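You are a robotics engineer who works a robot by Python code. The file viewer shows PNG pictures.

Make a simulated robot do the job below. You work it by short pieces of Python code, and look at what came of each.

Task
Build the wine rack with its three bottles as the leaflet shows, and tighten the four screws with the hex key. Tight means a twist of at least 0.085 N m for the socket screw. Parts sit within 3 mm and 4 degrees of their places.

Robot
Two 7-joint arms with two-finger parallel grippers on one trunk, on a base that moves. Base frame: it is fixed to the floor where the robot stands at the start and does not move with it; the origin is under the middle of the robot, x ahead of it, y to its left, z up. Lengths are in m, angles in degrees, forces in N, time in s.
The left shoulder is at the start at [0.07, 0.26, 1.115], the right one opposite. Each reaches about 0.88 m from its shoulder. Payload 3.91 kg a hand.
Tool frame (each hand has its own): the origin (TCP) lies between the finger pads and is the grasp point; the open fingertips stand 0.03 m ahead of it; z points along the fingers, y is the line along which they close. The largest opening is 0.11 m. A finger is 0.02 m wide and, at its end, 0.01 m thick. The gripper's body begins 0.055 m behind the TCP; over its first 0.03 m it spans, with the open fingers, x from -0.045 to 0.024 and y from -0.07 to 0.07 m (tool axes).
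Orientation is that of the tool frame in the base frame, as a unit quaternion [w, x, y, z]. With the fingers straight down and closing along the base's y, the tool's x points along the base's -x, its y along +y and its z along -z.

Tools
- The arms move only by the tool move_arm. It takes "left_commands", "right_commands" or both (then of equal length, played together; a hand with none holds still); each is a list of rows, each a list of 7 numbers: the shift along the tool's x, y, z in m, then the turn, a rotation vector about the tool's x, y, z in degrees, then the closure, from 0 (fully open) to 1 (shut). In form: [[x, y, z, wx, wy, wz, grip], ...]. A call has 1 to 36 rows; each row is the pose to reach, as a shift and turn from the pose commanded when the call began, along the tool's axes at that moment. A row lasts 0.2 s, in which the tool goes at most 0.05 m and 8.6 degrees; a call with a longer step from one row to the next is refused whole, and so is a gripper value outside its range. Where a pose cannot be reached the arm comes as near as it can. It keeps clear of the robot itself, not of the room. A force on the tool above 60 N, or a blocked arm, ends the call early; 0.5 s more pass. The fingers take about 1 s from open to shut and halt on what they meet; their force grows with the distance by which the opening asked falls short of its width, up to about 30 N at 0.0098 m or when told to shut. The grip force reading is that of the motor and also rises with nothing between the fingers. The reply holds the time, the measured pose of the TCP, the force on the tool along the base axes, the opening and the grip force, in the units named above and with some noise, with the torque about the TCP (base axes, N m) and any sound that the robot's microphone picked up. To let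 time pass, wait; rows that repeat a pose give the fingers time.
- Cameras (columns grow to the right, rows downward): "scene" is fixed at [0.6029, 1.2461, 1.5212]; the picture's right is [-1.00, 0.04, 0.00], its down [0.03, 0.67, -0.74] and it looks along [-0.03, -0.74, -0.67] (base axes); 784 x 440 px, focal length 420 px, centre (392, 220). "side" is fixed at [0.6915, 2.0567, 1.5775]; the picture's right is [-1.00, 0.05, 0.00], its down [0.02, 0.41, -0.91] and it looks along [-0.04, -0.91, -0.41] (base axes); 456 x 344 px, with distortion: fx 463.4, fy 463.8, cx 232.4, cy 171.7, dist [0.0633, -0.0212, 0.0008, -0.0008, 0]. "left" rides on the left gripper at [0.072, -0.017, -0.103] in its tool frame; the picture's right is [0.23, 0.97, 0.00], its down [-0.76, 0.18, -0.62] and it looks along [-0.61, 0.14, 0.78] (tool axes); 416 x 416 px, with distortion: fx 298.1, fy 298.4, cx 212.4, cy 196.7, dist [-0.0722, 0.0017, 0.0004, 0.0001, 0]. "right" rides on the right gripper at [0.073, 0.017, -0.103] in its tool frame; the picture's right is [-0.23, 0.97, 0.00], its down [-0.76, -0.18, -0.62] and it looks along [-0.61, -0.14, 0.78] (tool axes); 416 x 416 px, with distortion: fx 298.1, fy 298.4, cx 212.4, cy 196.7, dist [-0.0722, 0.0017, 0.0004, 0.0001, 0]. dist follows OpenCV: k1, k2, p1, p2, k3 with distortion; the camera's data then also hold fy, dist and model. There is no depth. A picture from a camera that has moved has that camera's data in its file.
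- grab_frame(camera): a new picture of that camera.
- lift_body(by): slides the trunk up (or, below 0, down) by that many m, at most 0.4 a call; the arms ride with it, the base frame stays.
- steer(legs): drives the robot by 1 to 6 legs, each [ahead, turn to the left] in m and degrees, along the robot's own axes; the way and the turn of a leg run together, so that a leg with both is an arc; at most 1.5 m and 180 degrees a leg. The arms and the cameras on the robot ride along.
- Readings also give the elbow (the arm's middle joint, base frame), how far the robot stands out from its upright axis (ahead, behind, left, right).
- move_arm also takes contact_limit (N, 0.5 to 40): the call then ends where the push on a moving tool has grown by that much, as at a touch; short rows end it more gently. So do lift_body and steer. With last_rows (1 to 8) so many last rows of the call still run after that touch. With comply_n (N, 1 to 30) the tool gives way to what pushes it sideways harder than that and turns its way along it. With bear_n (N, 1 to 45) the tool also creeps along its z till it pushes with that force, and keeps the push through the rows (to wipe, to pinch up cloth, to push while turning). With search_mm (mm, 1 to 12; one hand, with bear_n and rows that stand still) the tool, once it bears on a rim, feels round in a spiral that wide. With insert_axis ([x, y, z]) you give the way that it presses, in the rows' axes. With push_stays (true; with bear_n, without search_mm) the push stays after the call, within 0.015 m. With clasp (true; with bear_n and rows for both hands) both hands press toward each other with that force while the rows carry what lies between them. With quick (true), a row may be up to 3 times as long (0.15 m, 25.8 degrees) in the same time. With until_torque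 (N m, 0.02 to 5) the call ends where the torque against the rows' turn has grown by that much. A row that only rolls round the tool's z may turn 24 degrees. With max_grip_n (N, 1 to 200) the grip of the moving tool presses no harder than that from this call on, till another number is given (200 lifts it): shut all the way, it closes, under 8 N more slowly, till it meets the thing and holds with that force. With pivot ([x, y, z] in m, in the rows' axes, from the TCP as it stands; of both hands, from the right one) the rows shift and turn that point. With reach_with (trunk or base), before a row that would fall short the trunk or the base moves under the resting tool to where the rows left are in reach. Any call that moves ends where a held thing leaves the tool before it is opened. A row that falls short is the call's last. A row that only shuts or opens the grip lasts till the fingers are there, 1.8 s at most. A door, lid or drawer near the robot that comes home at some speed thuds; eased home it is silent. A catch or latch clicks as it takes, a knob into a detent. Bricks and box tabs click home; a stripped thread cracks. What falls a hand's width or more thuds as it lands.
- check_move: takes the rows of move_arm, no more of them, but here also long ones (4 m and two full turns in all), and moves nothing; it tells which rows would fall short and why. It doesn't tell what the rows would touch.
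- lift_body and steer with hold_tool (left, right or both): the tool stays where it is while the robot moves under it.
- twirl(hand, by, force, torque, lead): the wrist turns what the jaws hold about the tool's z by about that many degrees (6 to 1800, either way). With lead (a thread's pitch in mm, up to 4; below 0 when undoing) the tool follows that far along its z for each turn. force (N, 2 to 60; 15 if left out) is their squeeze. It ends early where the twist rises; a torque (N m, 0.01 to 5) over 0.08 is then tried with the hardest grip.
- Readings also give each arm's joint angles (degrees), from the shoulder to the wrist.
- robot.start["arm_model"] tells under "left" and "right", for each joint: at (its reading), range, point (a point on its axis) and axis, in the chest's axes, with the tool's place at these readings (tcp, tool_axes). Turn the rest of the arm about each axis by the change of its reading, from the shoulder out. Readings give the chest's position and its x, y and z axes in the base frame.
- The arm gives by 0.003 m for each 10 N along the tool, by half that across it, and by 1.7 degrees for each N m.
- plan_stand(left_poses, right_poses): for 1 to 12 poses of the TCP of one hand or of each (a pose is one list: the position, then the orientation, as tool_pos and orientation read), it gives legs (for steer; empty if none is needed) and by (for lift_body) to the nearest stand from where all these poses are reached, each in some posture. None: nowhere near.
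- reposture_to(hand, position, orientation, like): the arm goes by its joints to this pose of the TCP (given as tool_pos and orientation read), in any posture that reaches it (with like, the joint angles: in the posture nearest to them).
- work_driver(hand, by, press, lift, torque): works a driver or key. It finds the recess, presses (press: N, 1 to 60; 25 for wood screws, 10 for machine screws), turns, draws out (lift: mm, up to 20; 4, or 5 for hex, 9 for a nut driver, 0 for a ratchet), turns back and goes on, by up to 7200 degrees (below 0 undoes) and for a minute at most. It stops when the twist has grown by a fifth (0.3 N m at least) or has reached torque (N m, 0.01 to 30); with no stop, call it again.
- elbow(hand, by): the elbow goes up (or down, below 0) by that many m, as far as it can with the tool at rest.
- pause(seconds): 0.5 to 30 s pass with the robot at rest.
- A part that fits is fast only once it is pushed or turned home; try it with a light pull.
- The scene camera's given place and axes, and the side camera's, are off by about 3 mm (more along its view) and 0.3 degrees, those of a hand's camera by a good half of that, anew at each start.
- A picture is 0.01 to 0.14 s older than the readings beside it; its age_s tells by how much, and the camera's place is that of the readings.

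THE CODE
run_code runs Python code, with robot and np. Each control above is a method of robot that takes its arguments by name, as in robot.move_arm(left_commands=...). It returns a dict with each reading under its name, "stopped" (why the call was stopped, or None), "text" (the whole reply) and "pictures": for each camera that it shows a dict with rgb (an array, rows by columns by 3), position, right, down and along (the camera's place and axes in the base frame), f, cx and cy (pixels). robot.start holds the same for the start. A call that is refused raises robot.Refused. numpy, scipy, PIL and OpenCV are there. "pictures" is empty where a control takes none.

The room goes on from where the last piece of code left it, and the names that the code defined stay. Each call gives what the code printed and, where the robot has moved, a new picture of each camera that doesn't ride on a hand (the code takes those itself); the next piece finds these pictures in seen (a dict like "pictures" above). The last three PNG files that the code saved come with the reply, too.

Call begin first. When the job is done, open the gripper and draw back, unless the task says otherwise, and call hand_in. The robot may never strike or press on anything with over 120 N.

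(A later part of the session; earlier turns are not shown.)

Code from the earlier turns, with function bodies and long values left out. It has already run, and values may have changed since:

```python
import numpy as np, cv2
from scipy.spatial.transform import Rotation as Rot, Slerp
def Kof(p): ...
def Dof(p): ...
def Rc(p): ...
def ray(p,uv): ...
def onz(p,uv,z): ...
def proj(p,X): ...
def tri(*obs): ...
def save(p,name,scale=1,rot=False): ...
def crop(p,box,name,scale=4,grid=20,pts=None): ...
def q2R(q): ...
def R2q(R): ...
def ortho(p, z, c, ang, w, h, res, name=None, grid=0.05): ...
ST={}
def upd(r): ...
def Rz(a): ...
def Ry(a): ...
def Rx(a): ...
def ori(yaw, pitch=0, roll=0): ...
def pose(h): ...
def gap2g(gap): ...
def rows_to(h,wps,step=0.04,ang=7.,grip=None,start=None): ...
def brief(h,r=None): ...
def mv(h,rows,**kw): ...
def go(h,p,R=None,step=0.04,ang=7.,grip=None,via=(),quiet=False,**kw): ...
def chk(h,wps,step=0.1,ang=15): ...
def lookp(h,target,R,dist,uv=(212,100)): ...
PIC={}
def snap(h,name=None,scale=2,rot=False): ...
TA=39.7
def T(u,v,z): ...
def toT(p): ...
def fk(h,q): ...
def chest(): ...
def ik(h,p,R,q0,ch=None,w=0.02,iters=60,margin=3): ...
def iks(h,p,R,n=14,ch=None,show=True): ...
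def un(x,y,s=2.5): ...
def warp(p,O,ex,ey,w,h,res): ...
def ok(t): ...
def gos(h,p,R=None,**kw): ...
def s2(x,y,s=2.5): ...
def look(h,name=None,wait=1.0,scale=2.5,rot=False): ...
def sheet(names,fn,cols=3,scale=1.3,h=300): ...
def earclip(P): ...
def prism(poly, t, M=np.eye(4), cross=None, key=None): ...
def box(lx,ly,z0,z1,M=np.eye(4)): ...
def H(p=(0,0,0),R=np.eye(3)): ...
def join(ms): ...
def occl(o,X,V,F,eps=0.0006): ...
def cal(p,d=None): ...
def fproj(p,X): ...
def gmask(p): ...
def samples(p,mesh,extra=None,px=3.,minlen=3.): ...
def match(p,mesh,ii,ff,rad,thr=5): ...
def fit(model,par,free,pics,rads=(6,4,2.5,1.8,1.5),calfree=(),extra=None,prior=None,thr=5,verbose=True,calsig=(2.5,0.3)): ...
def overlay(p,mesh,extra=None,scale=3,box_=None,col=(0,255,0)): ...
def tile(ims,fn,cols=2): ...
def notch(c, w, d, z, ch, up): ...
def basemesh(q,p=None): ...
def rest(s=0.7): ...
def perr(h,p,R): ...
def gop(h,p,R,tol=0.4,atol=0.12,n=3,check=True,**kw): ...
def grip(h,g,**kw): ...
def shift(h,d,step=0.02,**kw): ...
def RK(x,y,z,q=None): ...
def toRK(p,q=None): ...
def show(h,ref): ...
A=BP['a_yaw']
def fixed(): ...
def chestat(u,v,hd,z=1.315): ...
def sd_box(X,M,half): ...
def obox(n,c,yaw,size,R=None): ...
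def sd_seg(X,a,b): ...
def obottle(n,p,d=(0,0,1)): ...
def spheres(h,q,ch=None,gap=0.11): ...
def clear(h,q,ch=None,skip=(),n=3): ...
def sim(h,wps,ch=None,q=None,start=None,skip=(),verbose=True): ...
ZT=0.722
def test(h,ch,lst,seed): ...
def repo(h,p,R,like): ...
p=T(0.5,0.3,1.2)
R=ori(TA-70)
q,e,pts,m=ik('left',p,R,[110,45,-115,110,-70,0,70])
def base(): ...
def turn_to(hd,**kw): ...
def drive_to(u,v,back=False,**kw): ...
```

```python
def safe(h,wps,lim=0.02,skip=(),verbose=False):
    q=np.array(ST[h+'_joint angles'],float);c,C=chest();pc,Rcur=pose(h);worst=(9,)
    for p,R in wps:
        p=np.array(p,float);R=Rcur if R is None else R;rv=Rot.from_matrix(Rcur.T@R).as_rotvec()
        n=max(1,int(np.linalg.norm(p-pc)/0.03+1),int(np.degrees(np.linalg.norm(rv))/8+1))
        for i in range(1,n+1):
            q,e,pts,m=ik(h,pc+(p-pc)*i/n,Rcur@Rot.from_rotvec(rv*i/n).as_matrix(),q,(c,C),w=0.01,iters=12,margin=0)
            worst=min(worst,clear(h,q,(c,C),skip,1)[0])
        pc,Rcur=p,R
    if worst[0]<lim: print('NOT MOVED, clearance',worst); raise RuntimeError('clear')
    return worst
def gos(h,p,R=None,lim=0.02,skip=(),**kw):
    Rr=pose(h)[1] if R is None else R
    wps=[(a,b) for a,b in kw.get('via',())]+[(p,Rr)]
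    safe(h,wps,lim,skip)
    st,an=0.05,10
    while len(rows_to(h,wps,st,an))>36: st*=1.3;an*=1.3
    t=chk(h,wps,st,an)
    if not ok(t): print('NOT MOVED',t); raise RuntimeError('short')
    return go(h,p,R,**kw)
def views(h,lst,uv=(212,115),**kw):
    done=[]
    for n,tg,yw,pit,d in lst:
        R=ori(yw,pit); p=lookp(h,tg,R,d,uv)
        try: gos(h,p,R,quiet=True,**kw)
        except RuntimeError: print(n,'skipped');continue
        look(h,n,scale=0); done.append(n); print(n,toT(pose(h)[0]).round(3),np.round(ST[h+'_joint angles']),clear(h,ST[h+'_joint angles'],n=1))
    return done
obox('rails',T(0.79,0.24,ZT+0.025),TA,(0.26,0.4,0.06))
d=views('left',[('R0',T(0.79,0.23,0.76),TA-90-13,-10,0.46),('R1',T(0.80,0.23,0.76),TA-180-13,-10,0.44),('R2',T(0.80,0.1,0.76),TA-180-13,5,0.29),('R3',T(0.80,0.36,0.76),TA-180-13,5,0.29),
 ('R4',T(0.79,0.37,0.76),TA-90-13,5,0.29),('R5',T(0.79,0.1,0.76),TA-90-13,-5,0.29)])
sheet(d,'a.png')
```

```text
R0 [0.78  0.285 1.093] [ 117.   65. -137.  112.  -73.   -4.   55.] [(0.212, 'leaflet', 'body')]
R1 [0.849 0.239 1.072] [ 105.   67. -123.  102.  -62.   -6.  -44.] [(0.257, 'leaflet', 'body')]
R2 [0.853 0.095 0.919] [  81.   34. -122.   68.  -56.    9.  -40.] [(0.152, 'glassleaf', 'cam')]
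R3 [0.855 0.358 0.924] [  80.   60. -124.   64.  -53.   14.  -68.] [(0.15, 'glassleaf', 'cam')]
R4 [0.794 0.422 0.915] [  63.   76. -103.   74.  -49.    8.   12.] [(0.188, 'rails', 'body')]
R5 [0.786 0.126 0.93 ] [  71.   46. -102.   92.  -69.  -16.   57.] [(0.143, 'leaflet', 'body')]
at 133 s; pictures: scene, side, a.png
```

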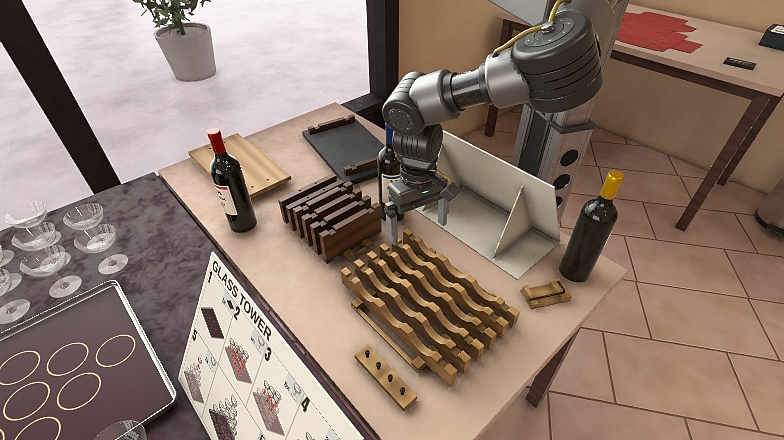

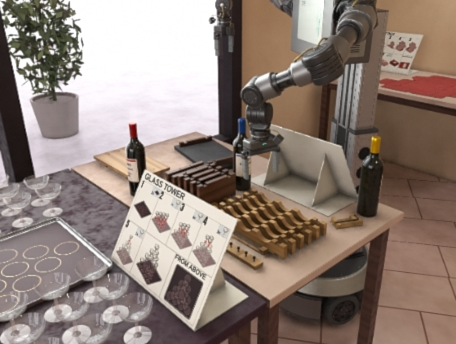

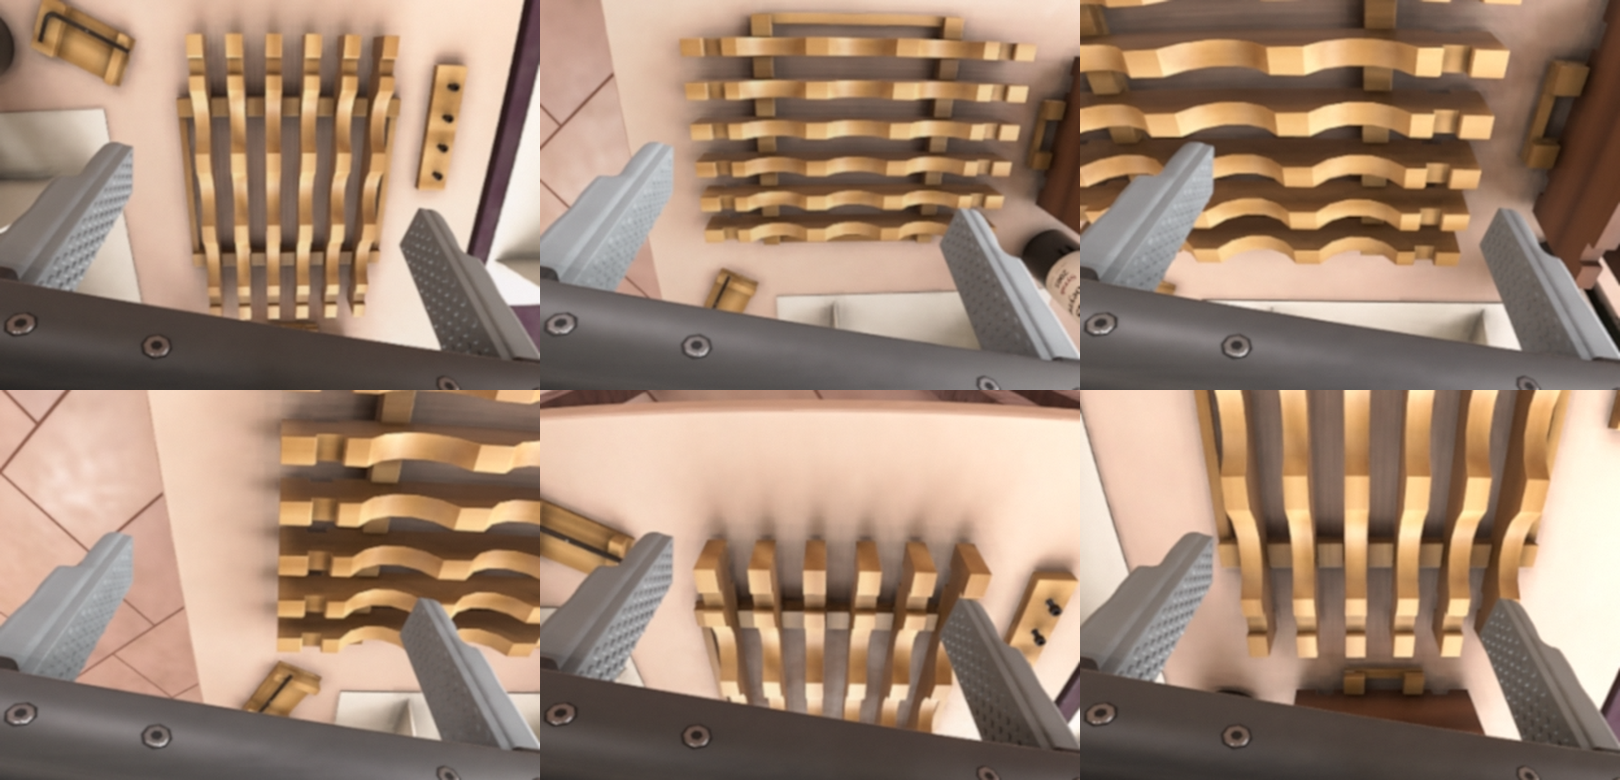

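```python
crop(PIC['R1'],(90,0,410,200),'a.png',5,20); crop(PIC['R0'],(120,10,380,260),'b.png',4,20)
S1,D1=fixed()
```

```text
at 133 s; pictures: a.png, b.png
```

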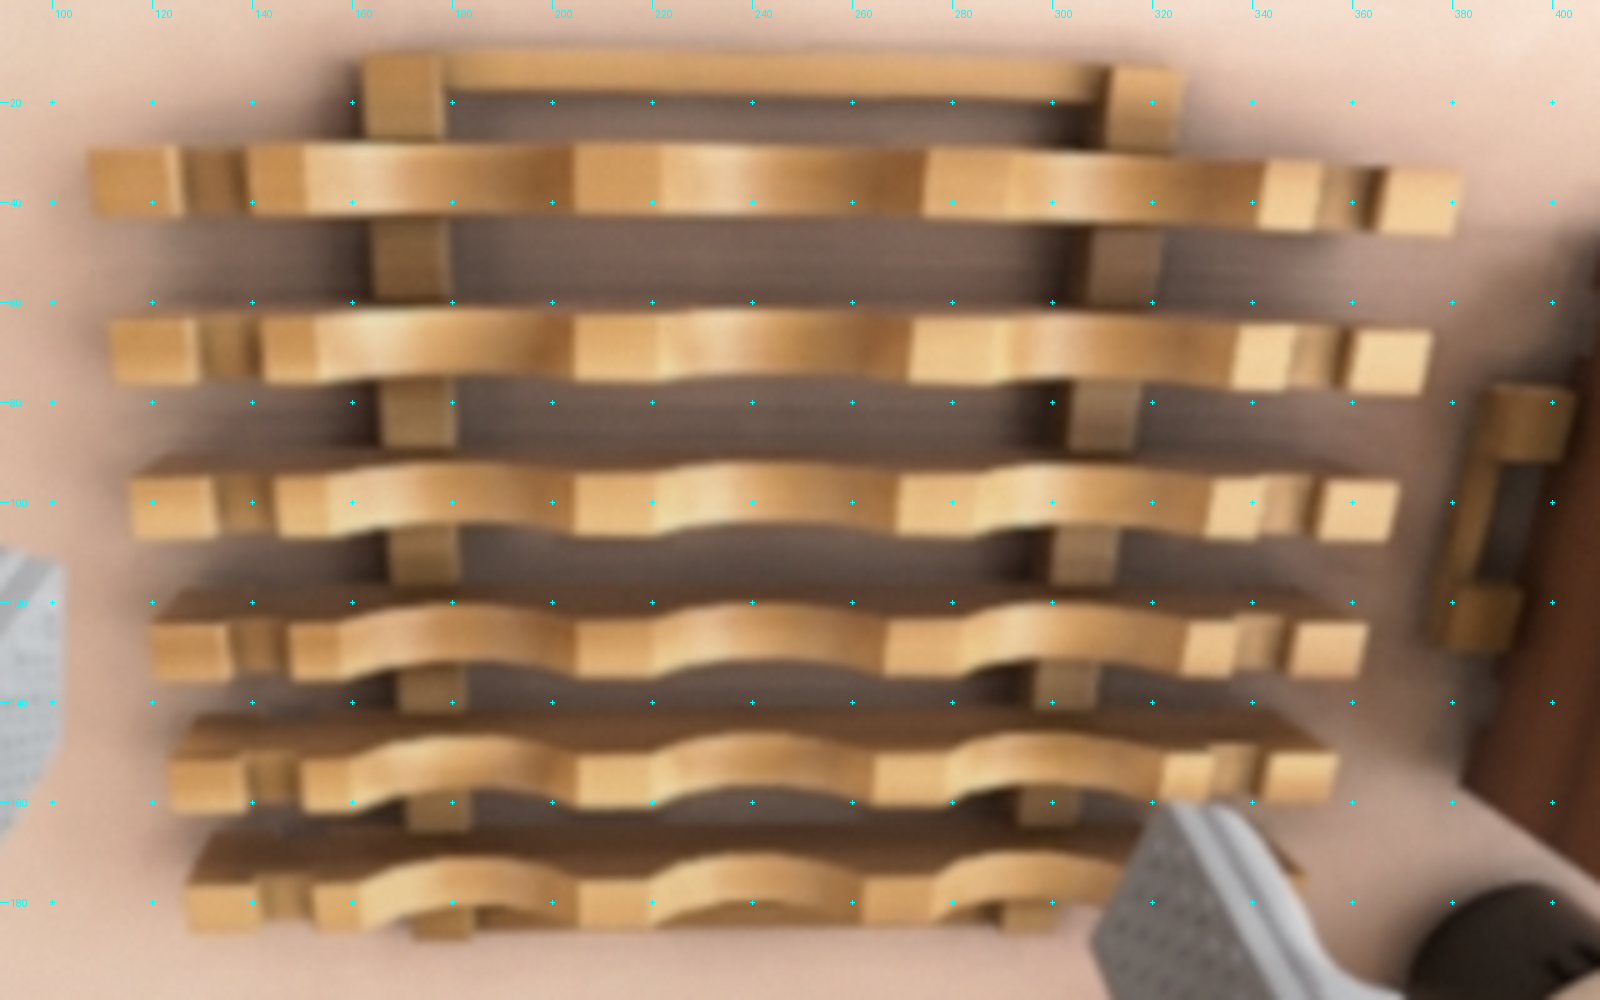

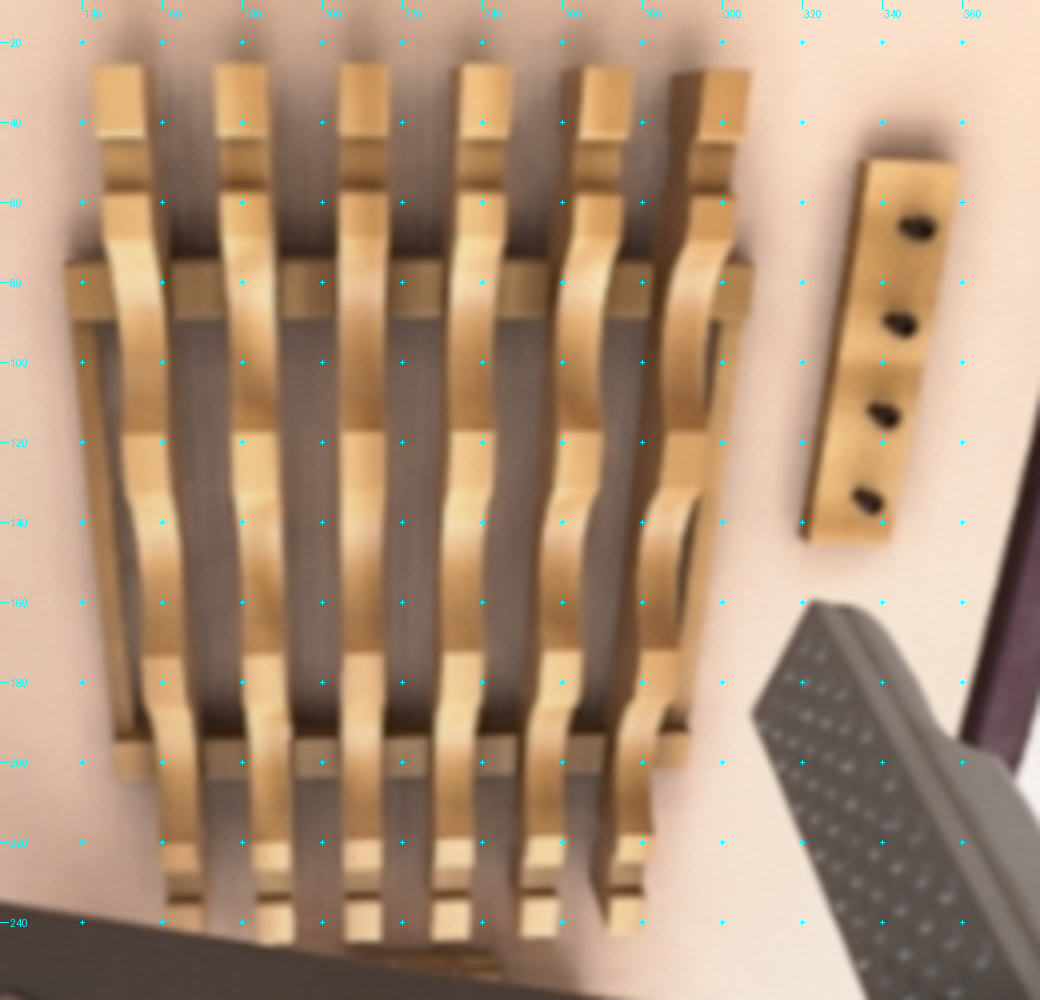

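```python
for a,b in [((107,29),(307,27)),((382,34.5),(279.5,243.5)),((127,186),(142.5,25.5))]:
    X,e=tri((PIC['R1'],a),(PIC['R0'],b)); print(toT(X),e)
def railpoly(q):
    L=q['L']/2;h=q['h']
    bot=notch(-q['sy'],q['nw'],q['dn'],-h,q['ch'],1)+notch(q['sy'],q['nw'],q['dn'],-h,q['ch'],1)
    P=[(L,-h)]+bot[::-1]+[(-L,-h),(-L,0)]+notch(-q['sy'],q['nw'],q['dn'],0,q['ch'],-1)
    cross=[0,1,3,4,6,7,9,10,12,13,14,15,17,18,20]
    w=q['cw']/2;dd=q['cd'];r=(w*w+dd*dd)/(2*dd);a0=np.arcsin(min(1,w/r))
    for c in(-q['cs'],0,q['cs']):
        cross+=[len(P),len(P)+8]
        P+=[(c+r*np.sin(a),r-dd-r*np.cos(a)) for a in np.linspace(-a0,a0,9)]
    n=len(P);P+=notch(q['sy'],q['nw'],q['dn'],0,q['ch'],-1)+[(L,0)];cross+=[n,n+2,n+3,n+5,n+6]
    return P,cross
def railmesh(q,M):   # M: origin at the middle of the top edge, local x along the rail
    P,cr=railpoly(q); return prism(P,q['t'],M,cross=cr,key='rail')
RD=dict(L=0.352,h=0.048,sy=0.1455,nw=0.0172,dn=0.008,ch=0.001,cw=0.066,cd=0.016,cs=0.088,t=0.016)
def railsmesh(q,p=None):
    return join([railmesh(q,H(T(q['u']+(i-2.5)*q['du']+q.get('u%d'%i,0),q['v']+q.get('v%d'%i,0),q['z']),Rz(TA+90+q['a_yaw']+q.get('a_%d'%i,0)))) for i in range(6)])
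```

```text
[0.9138 0.3536 0.7821] [0.0005, 0.0005]
[0.9107 0.0151 0.789 ] [0.0007, 0.0007]
[0.7051 0.3545 0.7872] [0.0006, 0.0006]
at 133 s; pictures: none, as the robot has not moved
```

```python
Rs=[PIC['R%d'%i] for i in range(6)]
RP=dict(RD,u=0.8095,v=0.182,z=0.78,du=0.039,a_yaw=0.0)
RP=fit(railsmesh,RP,['u','v','z','du','a_yaw','L'],Rs[:2],rads=(6,4,3))
tile([overlay(p,railsmesh(RP),scale=2) for p in Rs],'a.png',2)
```

```text
fit u=0.8078(+-0.03) v=0.1828(+-0.09) z=0.7837(+-0.17) du=0.0390(+-0.02) a_yaw=-0.2965(+-0.02) L=0.3413(+-0.28)
  n/med [(1067, 0.27), (1063, 0.33)] {}
at 133 s; pictures: a.png
```

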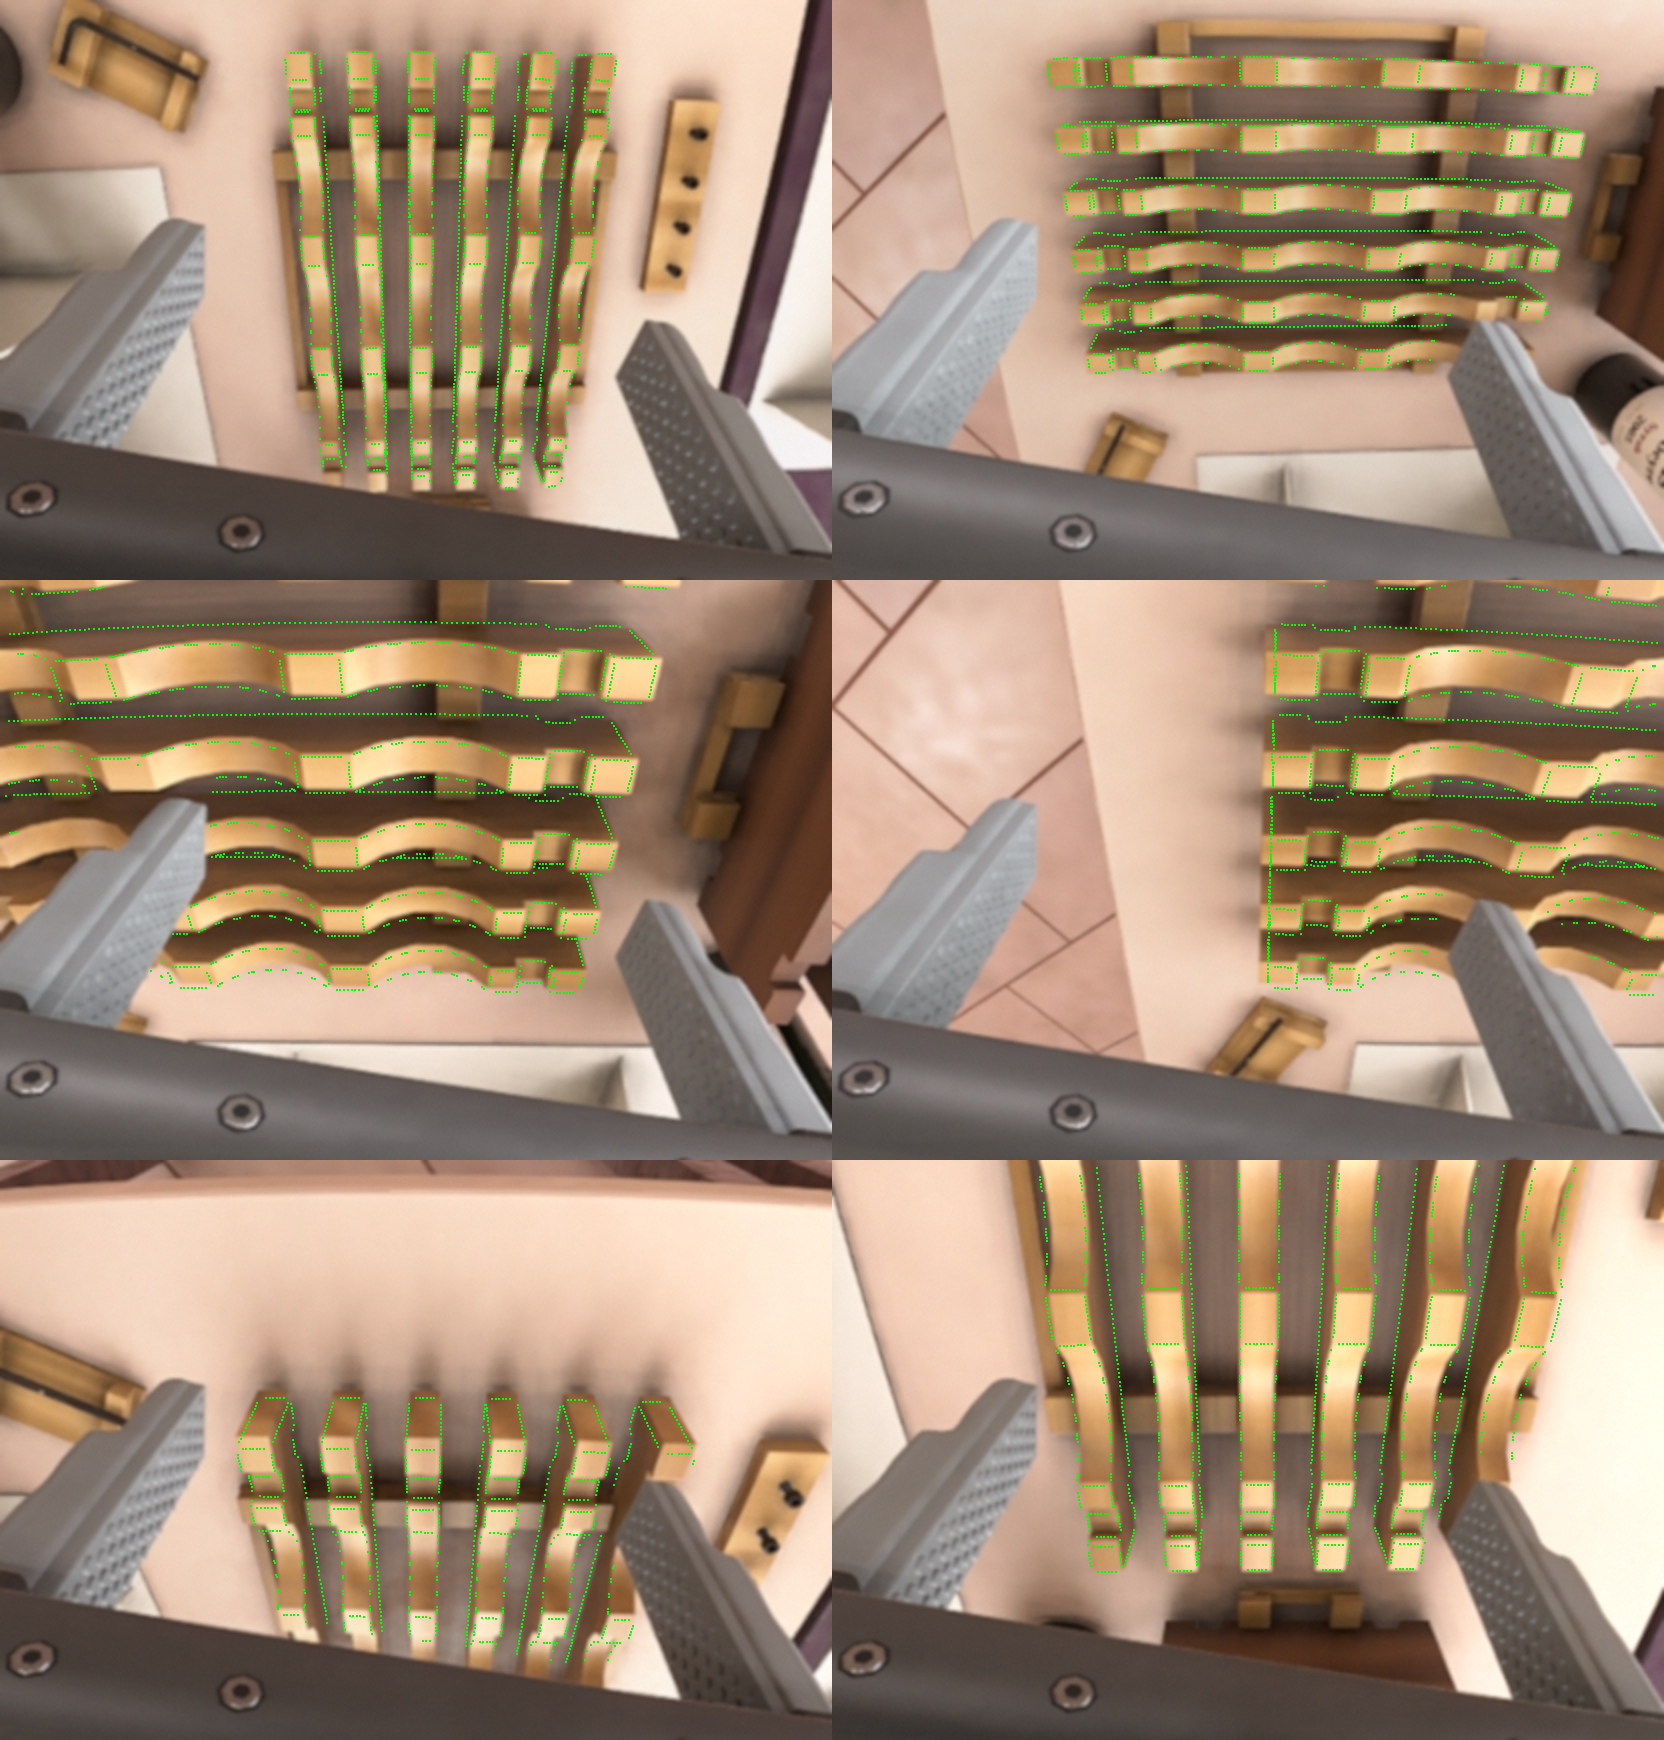

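```python
RP.update(z=0.775,L=0.35,du=0.04,v=0.184)
RP=fit(railsmesh,RP,['u','v','z','du','a_yaw','L'],Rs,rads=(6,4,3),calfree=['left'],calsig=(0.5,0.05))
RP=fit(railsmesh,RP,['u','v','z','du','a_yaw','L','h','cw','cd','cs','t','nw','dn','sy'],Rs,rads=(3,2,1.5),calfree=['left'],calsig=(0.5,0.05))
tile([overlay(p,railsmesh(RP),scale=2) for p in Rs[2:]],'a.png',2)
```

```text
fit u=0.8086(+-0.04) v=0.1823(+-0.04) z=0.7789(+-0.36) du=0.0400(+-0.02) a_yaw=-0.3430(+-0.01) L=0.3503(+-0.15)
  n/med [(1076, 0.27), (1076, 0.27), (1040, 0.6), (783, 0.43), (665, 0.37), (1039, 0.33)] {'left': array([ 0.56,  2.59, -6.01,  0.37, -0.04, -0.02])}
fit u=0.8084(+-0.04) v=0.1825(+-0.05) z=0.7789(+-0.38) du=0.0400(+-0.02) a_yaw=-0.3974(+-0.01) L=0.3504(+-0.19) h=0.0447(+-0.17) cw=0.0666(+-0.11) cd=0.0191(+-0.11) cs=0.0881(+-0.06) t=0.0163(+-0.03) nw=0.0160(+-0.15) dn=0.0080(+-0.14) sy=0.1449(+-0.07)
  n/med [(1037, 0.18), (1040, 0.16), (1009, 0.19), (778, 0.2), (649, 0.27), (993, 0.14)] {'left': array([ 0.13,  1.82, -5.94,  0.27, -0.04,  0.05])}
at 133 s; pictures: a.png
```

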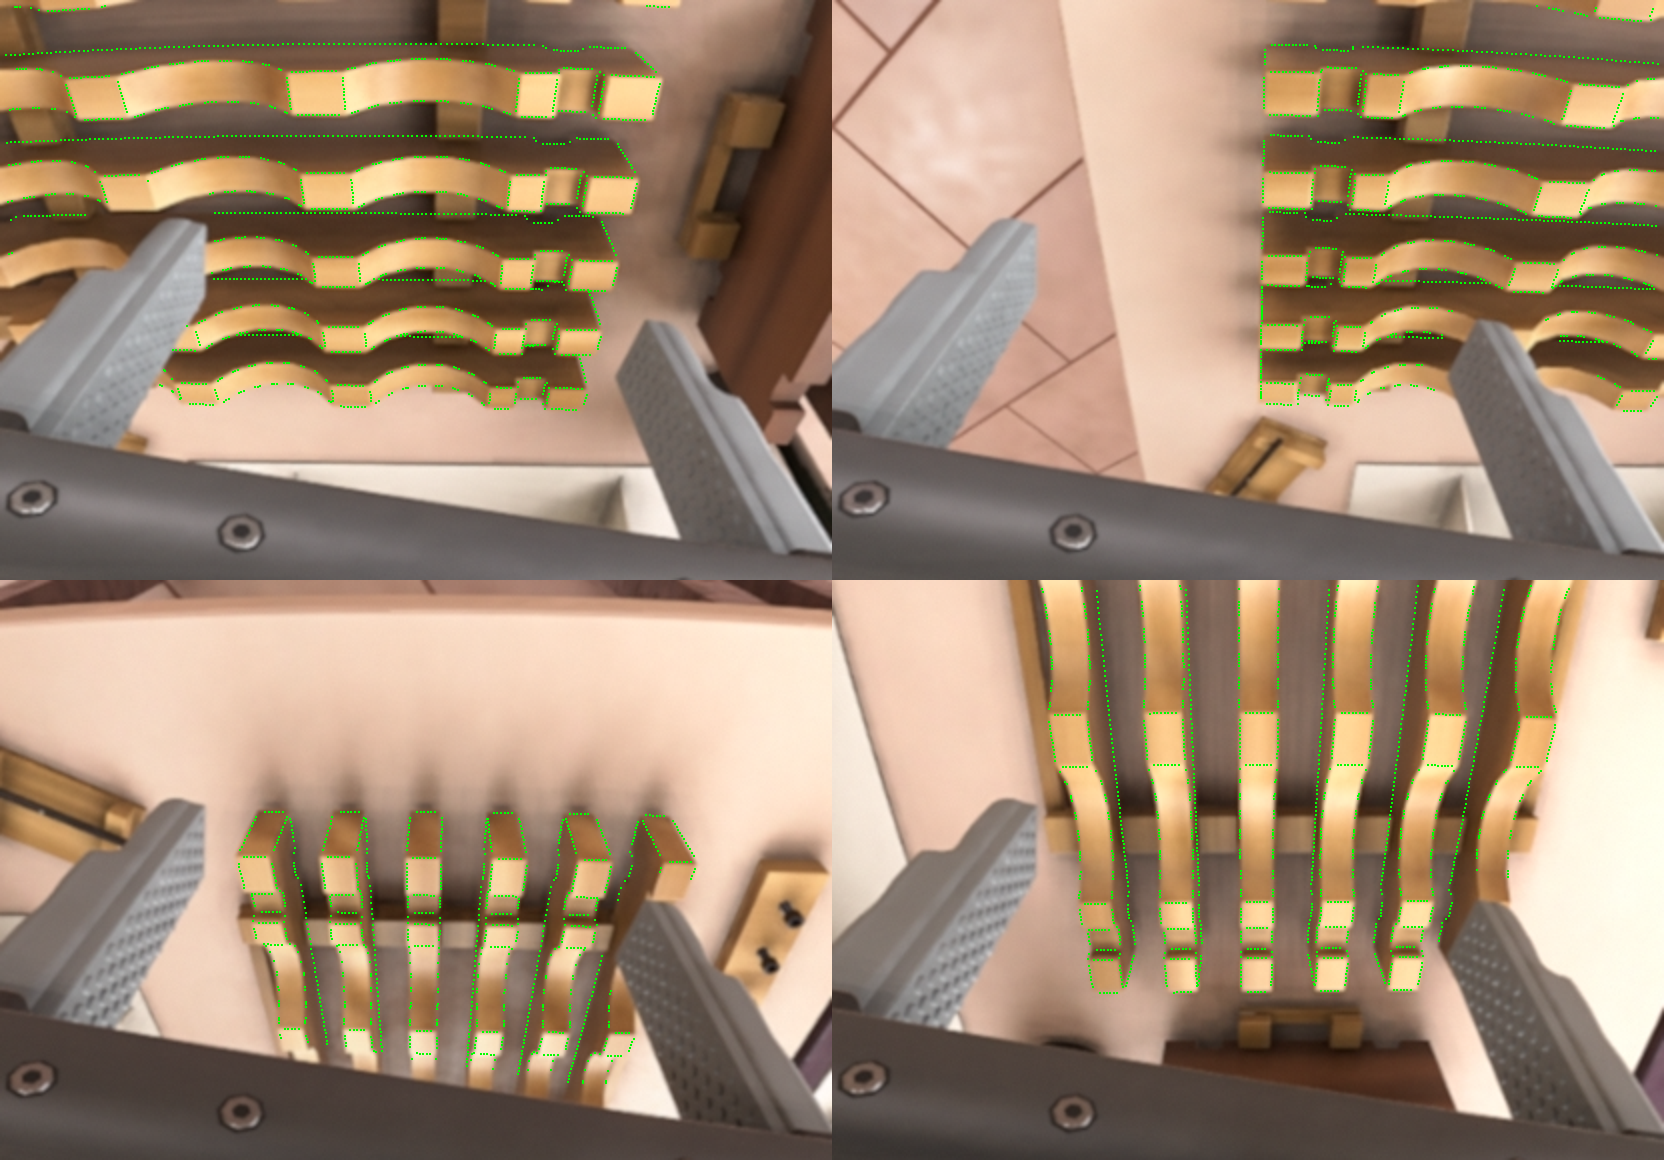

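```python
gos('left',T(0.78,0.1,1.16),ori(TA-140,0))
turn_to(-78); rest()
print(toT(pose('left')[0]))
d=views('left',[('S0',T(0.81,-0.22,0.83),TA-180-13,-5,0.42),('S1',T(0.81,-0.24,0.83),TA-90-13,-10,0.36),('S2',T(0.81,-0.3,0.83),TA-180-13,0,0.3),('S3',T(0.81,-0.15,0.83),TA-180-13,0,0.3),('S4',T(0.81,-0.2,0.83),TA-270-13,0,0.33)])
sheet(d,'a.png')
```

```text
left p [0.5391 0.577  1.157 ] z [-0.001 -0.006 -1.   ] yaw -100.3 F [0.5, 0.1, 0.0] T [-0.03, -0.01, -0.02] gap 0.1101 0.0 q [114.3, 47.3, -120.9, 111.9, -72.3, 10.6, 36.8] stop None t 134.4
base [  0.194  -0.016 -77.   ] None
[ 0.6485 -0.4075  1.1569]
NOT MOVED left hand would fall short: row 7 (row 7: joint 3, 5 at its end (1 is at the shoulder); short by 0.02 m and 0.0 degrees; another posture of the arm reaches the last pose; with reach_with the robot looks for a place from which the rows are in reach)
S0 skipped
S1 [ 0.803 -0.209  1.067] [ 110.   79. -127.  113.  -82.   -2.   97.] [(0.15, 'blue', 'body')]
S2 [ 0.856 -0.3    1.001] [  97.   70. -127.   90.  -60.    2.   -6.] [(0.093, 'red', 'cam')]
S3 [ 0.853 -0.153  1.002] [  99.   94. -124.  106.  -66.   -7.  -16.] [(0.148, 'blue', 'body')]
S4 [ 0.812 -0.256  1.031] [  97.   79. -118.  107.  -69.   -5.  -89.] [(0.145, 'blue', 'body')]
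at 153 s; pictures: scene, side, a.png
```

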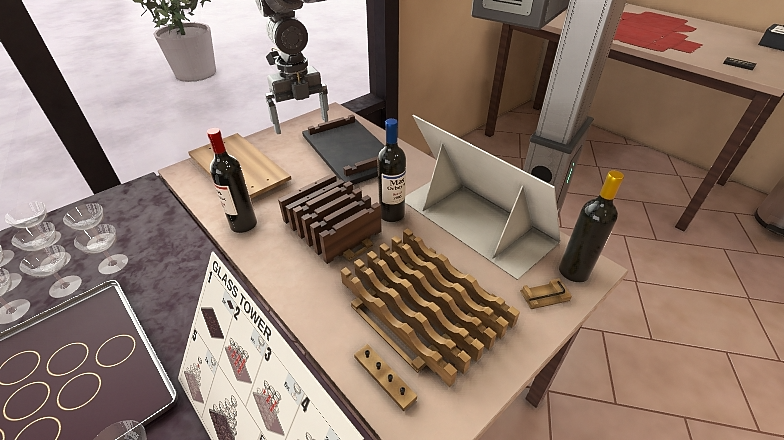

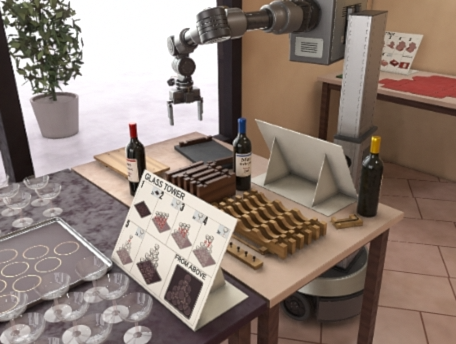

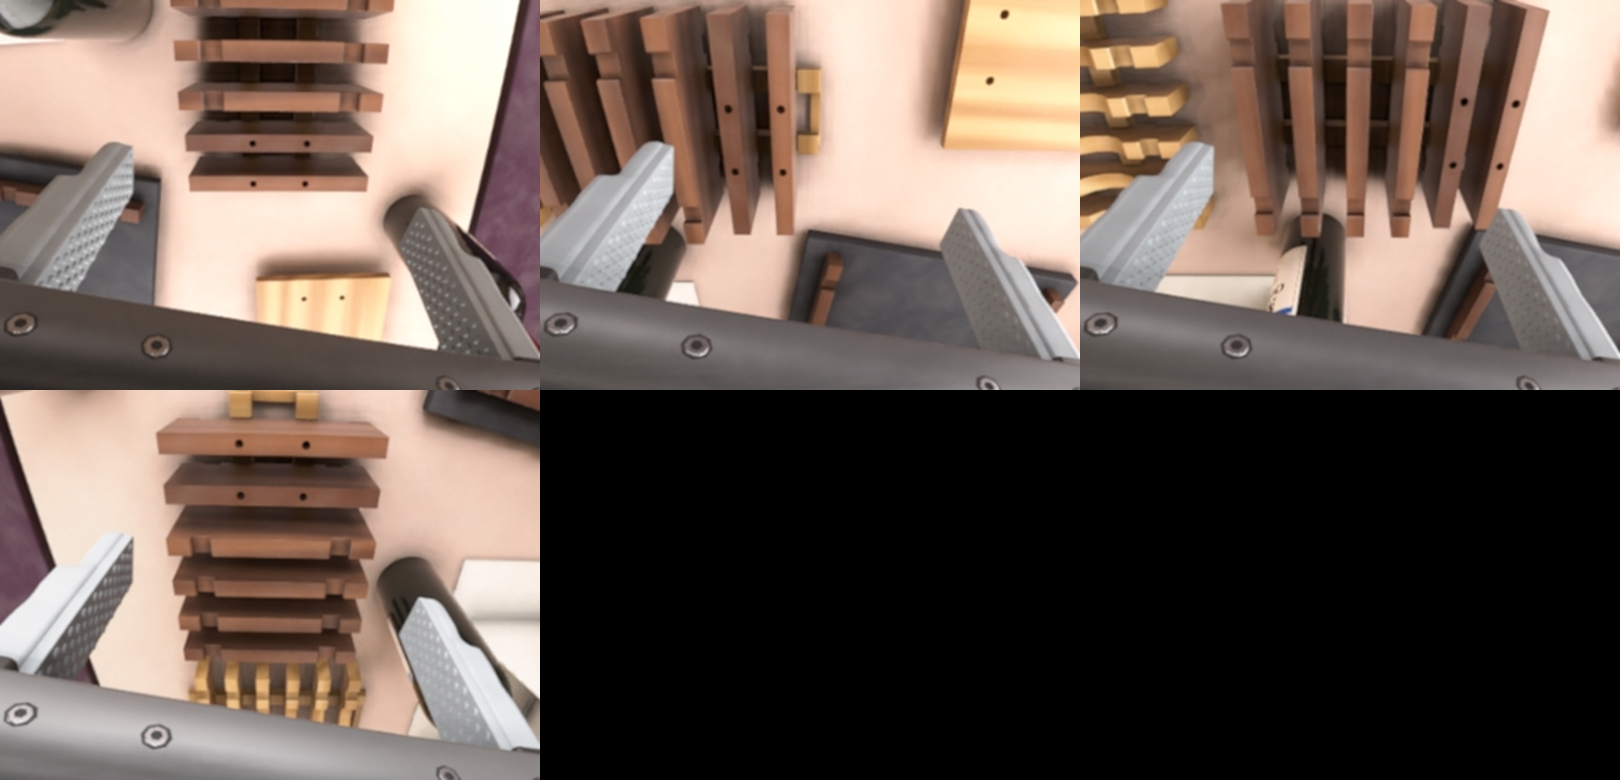

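```python
X,e=tri((cal(PIC['S2']),(184.6,83.6)),(cal(PIC['S4']),(183.6,41)));print(toT(X),e)
X2,e=tri((cal(PIC['S2']),(186.6,132)),(cal(PIC['S4']),(235.2,42)));print(toT(X2),e)
def boardmesh(q,M,top=False):  # origin: middle of the top edge
    L=q['L']/2;h=q['ht'] if top else q['h']
    bot=notch(-q['nd'],q['nw'],q['dn'],-h,q['ch'],1)+notch(q['nd'],q['nw'],q['dn'],-h,q['ch'],1)
    P=[(L,-h)]+bot[::-1]+[(-L,-h),(-L,0)];cross=[0,1,3,4,6,7,9,10,12,13,14]
    if not top:
        P+=notch(-q['nd'],q['nw'],q['dn'],0,q['ch'],-1)+notch(q['nd'],q['nw'],q['dn'],0,q['ch'],-1);cross+=[15,17,18,20,21,23,24,26]
    cross+=[len(P)];P+=[(L,0)]
    m=prism(P,q['t'],M,cross=cross,key='board')
    return m
SD=dict(L=0.18,h=0.1,ht=0.09,nd=0.06,nw=0.017,dn=0.008,ch=0.001,t=0.016)
def boardM(q,i): return H(T(q['u']+q.get('u%d'%i,0),q['v']+(i-2.5)*q['dv']+q.get('v%d'%i,0),q['zt'] if i<2 else q['z']),Rz(TA+q['a_yaw']+q.get('a_%d'%i,0)))
def boardsmesh(q,p=None): return join([boardmesh(q,boardM(q,i),i<2) for i in q.get('have',range(6))])
c=toT((X+X2)/2)
SP=dict(SD,u=c[0],v=c[1]+0.1,dv=0.04,z=c[2]+0.008,zt=c[2],a_yaw=-0.3)
Ss=[PIC['S%d'%i] for i in range(1,5)]
SP=fit(boardsmesh,SP,['u','v','z','zt','dv','a_yaw','L'],Ss,rads=(6,4,3))
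SP=fit(boardsmesh,SP,['u','v','z','zt','dv','a_yaw','L','h','ht','nd','nw','dn','t'],Ss,rads=(4,3,2,1.5))
tile([overlay(p,boardsmesh(SP),scale=2) for p in Ss],'a.png',2)
```

```text
[ 0.84   -0.2731  0.8051] [0.0001, 0.0001]
[ 0.7867 -0.2724  0.8052] [0.0002, 0.0002]
fit u=0.8159(+-0.06) v=-0.1730(+-0.03) z=0.8272(+-0.09) zt=0.8117(+-0.10) dv=0.0402(+-0.01) a_yaw=-1.0203(+-0.02) L=0.1806(+-0.16)
  n/med [(668, 0.49), (758, 0.4), (983, 0.39), (801, 0.29)] {}
fit u=0.8158(+-0.08) v=-0.1729(+-0.03) z=0.8268(+-0.11) zt=0.8114(+-0.11) dv=0.0403(+-0.02) a_yaw=-1.0257(+-0.02) L=0.1810(+-0.22) h=0.0950(+-0.59) ht=0.0796(+-0.53) nd=0.0604(+-0.10) nw=0.0171(+-0.19) dn=0.0080(+-0.18) t=0.0165(+-0.05)
  n/med [(657, 0.48), (692, 0.24), (953, 0.26), (772, 0.2)] {}
at 153 s; pictures: a.png
```

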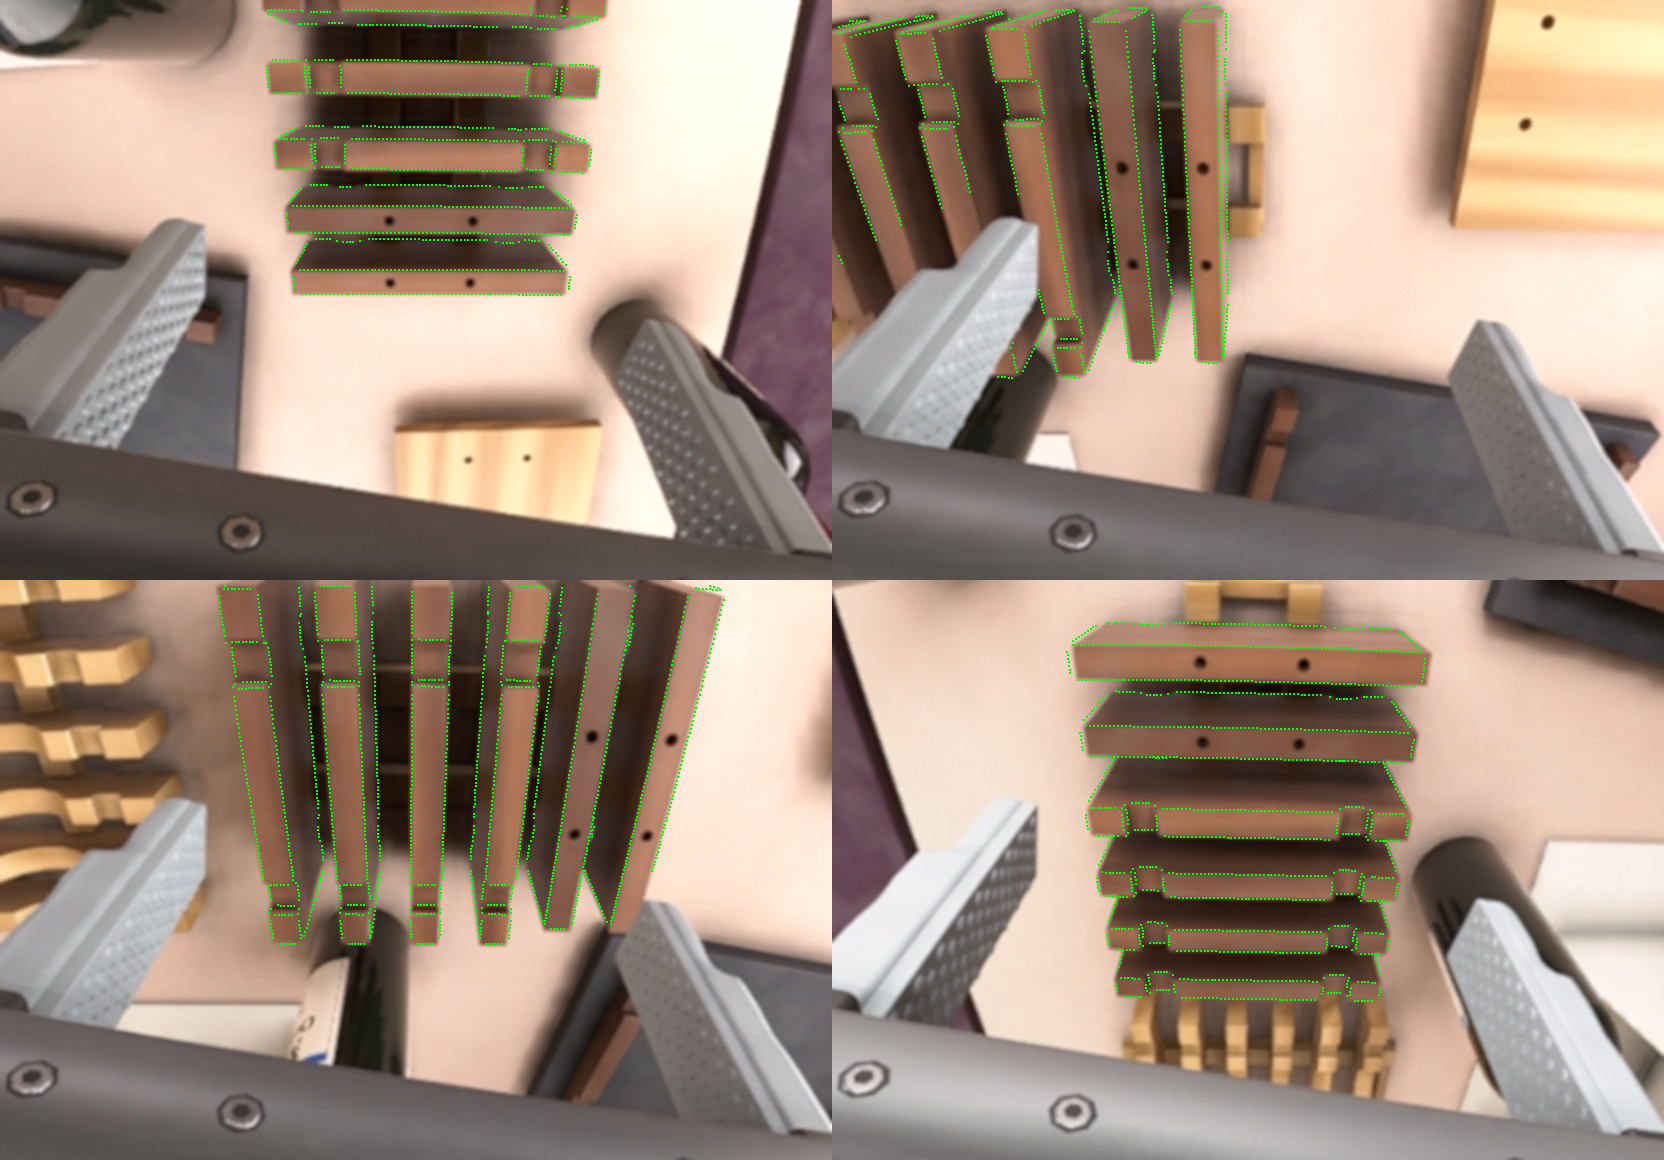

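```python
obox('boards',T(0.816,-0.173,ZT+0.052),TA-1,(0.182,0.22,0.105))
obox('rails',T(0.808,0.182,ZT+0.028),TA,(0.216,0.35,0.056))
gos('left',T(0.62,-0.4,1.10),ori(A-200,0),quiet=True)
d=views('left',[('C0',RK(0,0,0.75),A-180-13,-12,0.42),('C1',RK(0,-0.145,0.765),A-270-13,0,0.29),('C2',RK(0,0.145,0.765),A-270-13,15,0.29),('C3',RK(0,0.145,0.765),A-180-13,-12,0.29),('C4',RK(0,-0.145,0.765),A-180-13,10,0.29),('C5',RK(0,-0.145,0.765),A-90-13,15,0.29),('C6',RK(0,0.145,0.765),A-90-13,-5,0.29)])
sheet(d,'a.png',cols=4,scale=1)
gos('left',RK(0,0,0.80),ori(A-90,0),grip=1.0,skip=('table',)); rest(1.5)
gos('left',RK(0,0,0.783),ori(A-90,0),skip=('table',)); rest()
r=shift('left',[0,0,-0.025],step=0.001,contact_limit=3); rest(); brief('left')
shift('left',[0,0,0.04])
```

```text
C0 [ 0.577 -0.442  1.043] [  96.   31. -118.  109.  -73.  -12.   40.] [(0.239, 'leaflet', 'body')]
C1 [ 0.5   -0.632  0.928] [  76.   -9. -148.   21.  -48.   41.  -73.] [(0.255, 'table', 'body')]
C2 [ 0.538 -0.384  0.912] [  79.   24. -120.   92.  -69.   -3.  -58.] [(0.198, 'leaflet', 'body')]
C3 [ 0.576 -0.302  0.931] [  76.   39. -119.  123.  -72.  -38.   48.] [(0.073, 'leaflet', 'body')]
NOT MOVED left hand would fall short: row 7 (row 7: joint 3 at its end (1 is at the shoulder); short by 0.005 m and 0.0 degrees; another posture of the arm reaches the last pose; with reach_with the robot looks for a place from which the rows are in reach)
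C4 skipped
C5 [ 0.538 -0.512  0.913] [ 68.  33. -96.  84. -55. -19.  98.] [(0.212, 'blue', 'upper')]
C6 [ 0.567 -0.274  0.929] [  69.   46. -108.  121.  -73.  -26.  127.] [(0.057, 'leaflet', 'cam')]
left p [ 0.7015 -0.0016  0.7987] z [ 0.003  0.001 -1.   ] yaw -61.2 F [-0.8, 0.5, -0.5] T [0.02, -0.01, 0.02] gap 0.0 23.4 q [60.9, 23.3, -106.0, 67.5, -54.5, -14.6, 109.5] stop None t 177.7
left p [ 0.7022 -0.0002  0.7841] z [-0.004  0.    -1.   ] yaw -61.8 F [-0.4, -0.2, 0.1] T [0.01, 0.02, -0.01] gap 0.0 23.6 q [59.4, 22.1, -106.3, 64.1, -52.7, -13.5, 107.1] stop None t 180.1
left p [ 0.7014 -0.001   0.7726] z [-0.003 -0.001 -1.   ] yaw -61.8 F [0.1, -0.8, 0.8] T [-0.02, -0.01, 0.02] gap 0.0 23.8 q [58.2, 20.9, -106.4, 61.1, -51.6, -12.9, 105.6] stop stopped in row 14 (left hand): the force on the tool changed by as much as was asked; the commanded pose now lies on the row's line, as far along as the tool got t 184.1
left p [ 0.7012 -0.0011  0.7725] z [-0.003 -0.001 -1.   ] yaw -61.8 F [0.9, 0.6, -0.1] T [0.01, -0.02, 0.0] gap 0.0 23.6 q [58.2, 20.9, -106.4, 61.1, -51.6, -12.9, 105.6] stop None t 184.8
left p [ 0.6995 -0.0031  0.8115] z [-0.003 -0.001 -1.   ] yaw -61.7 F [-1.1, 0.0, -0.1] T [-0.01, 0.0, -0.01] gap 0.0 23.4 q [61.3, 24.2, -104.0, 70.0, -56.6, -15.7, 109.9] stop None t 185.6
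at 186 s; pictures: scene, side, a.png
```

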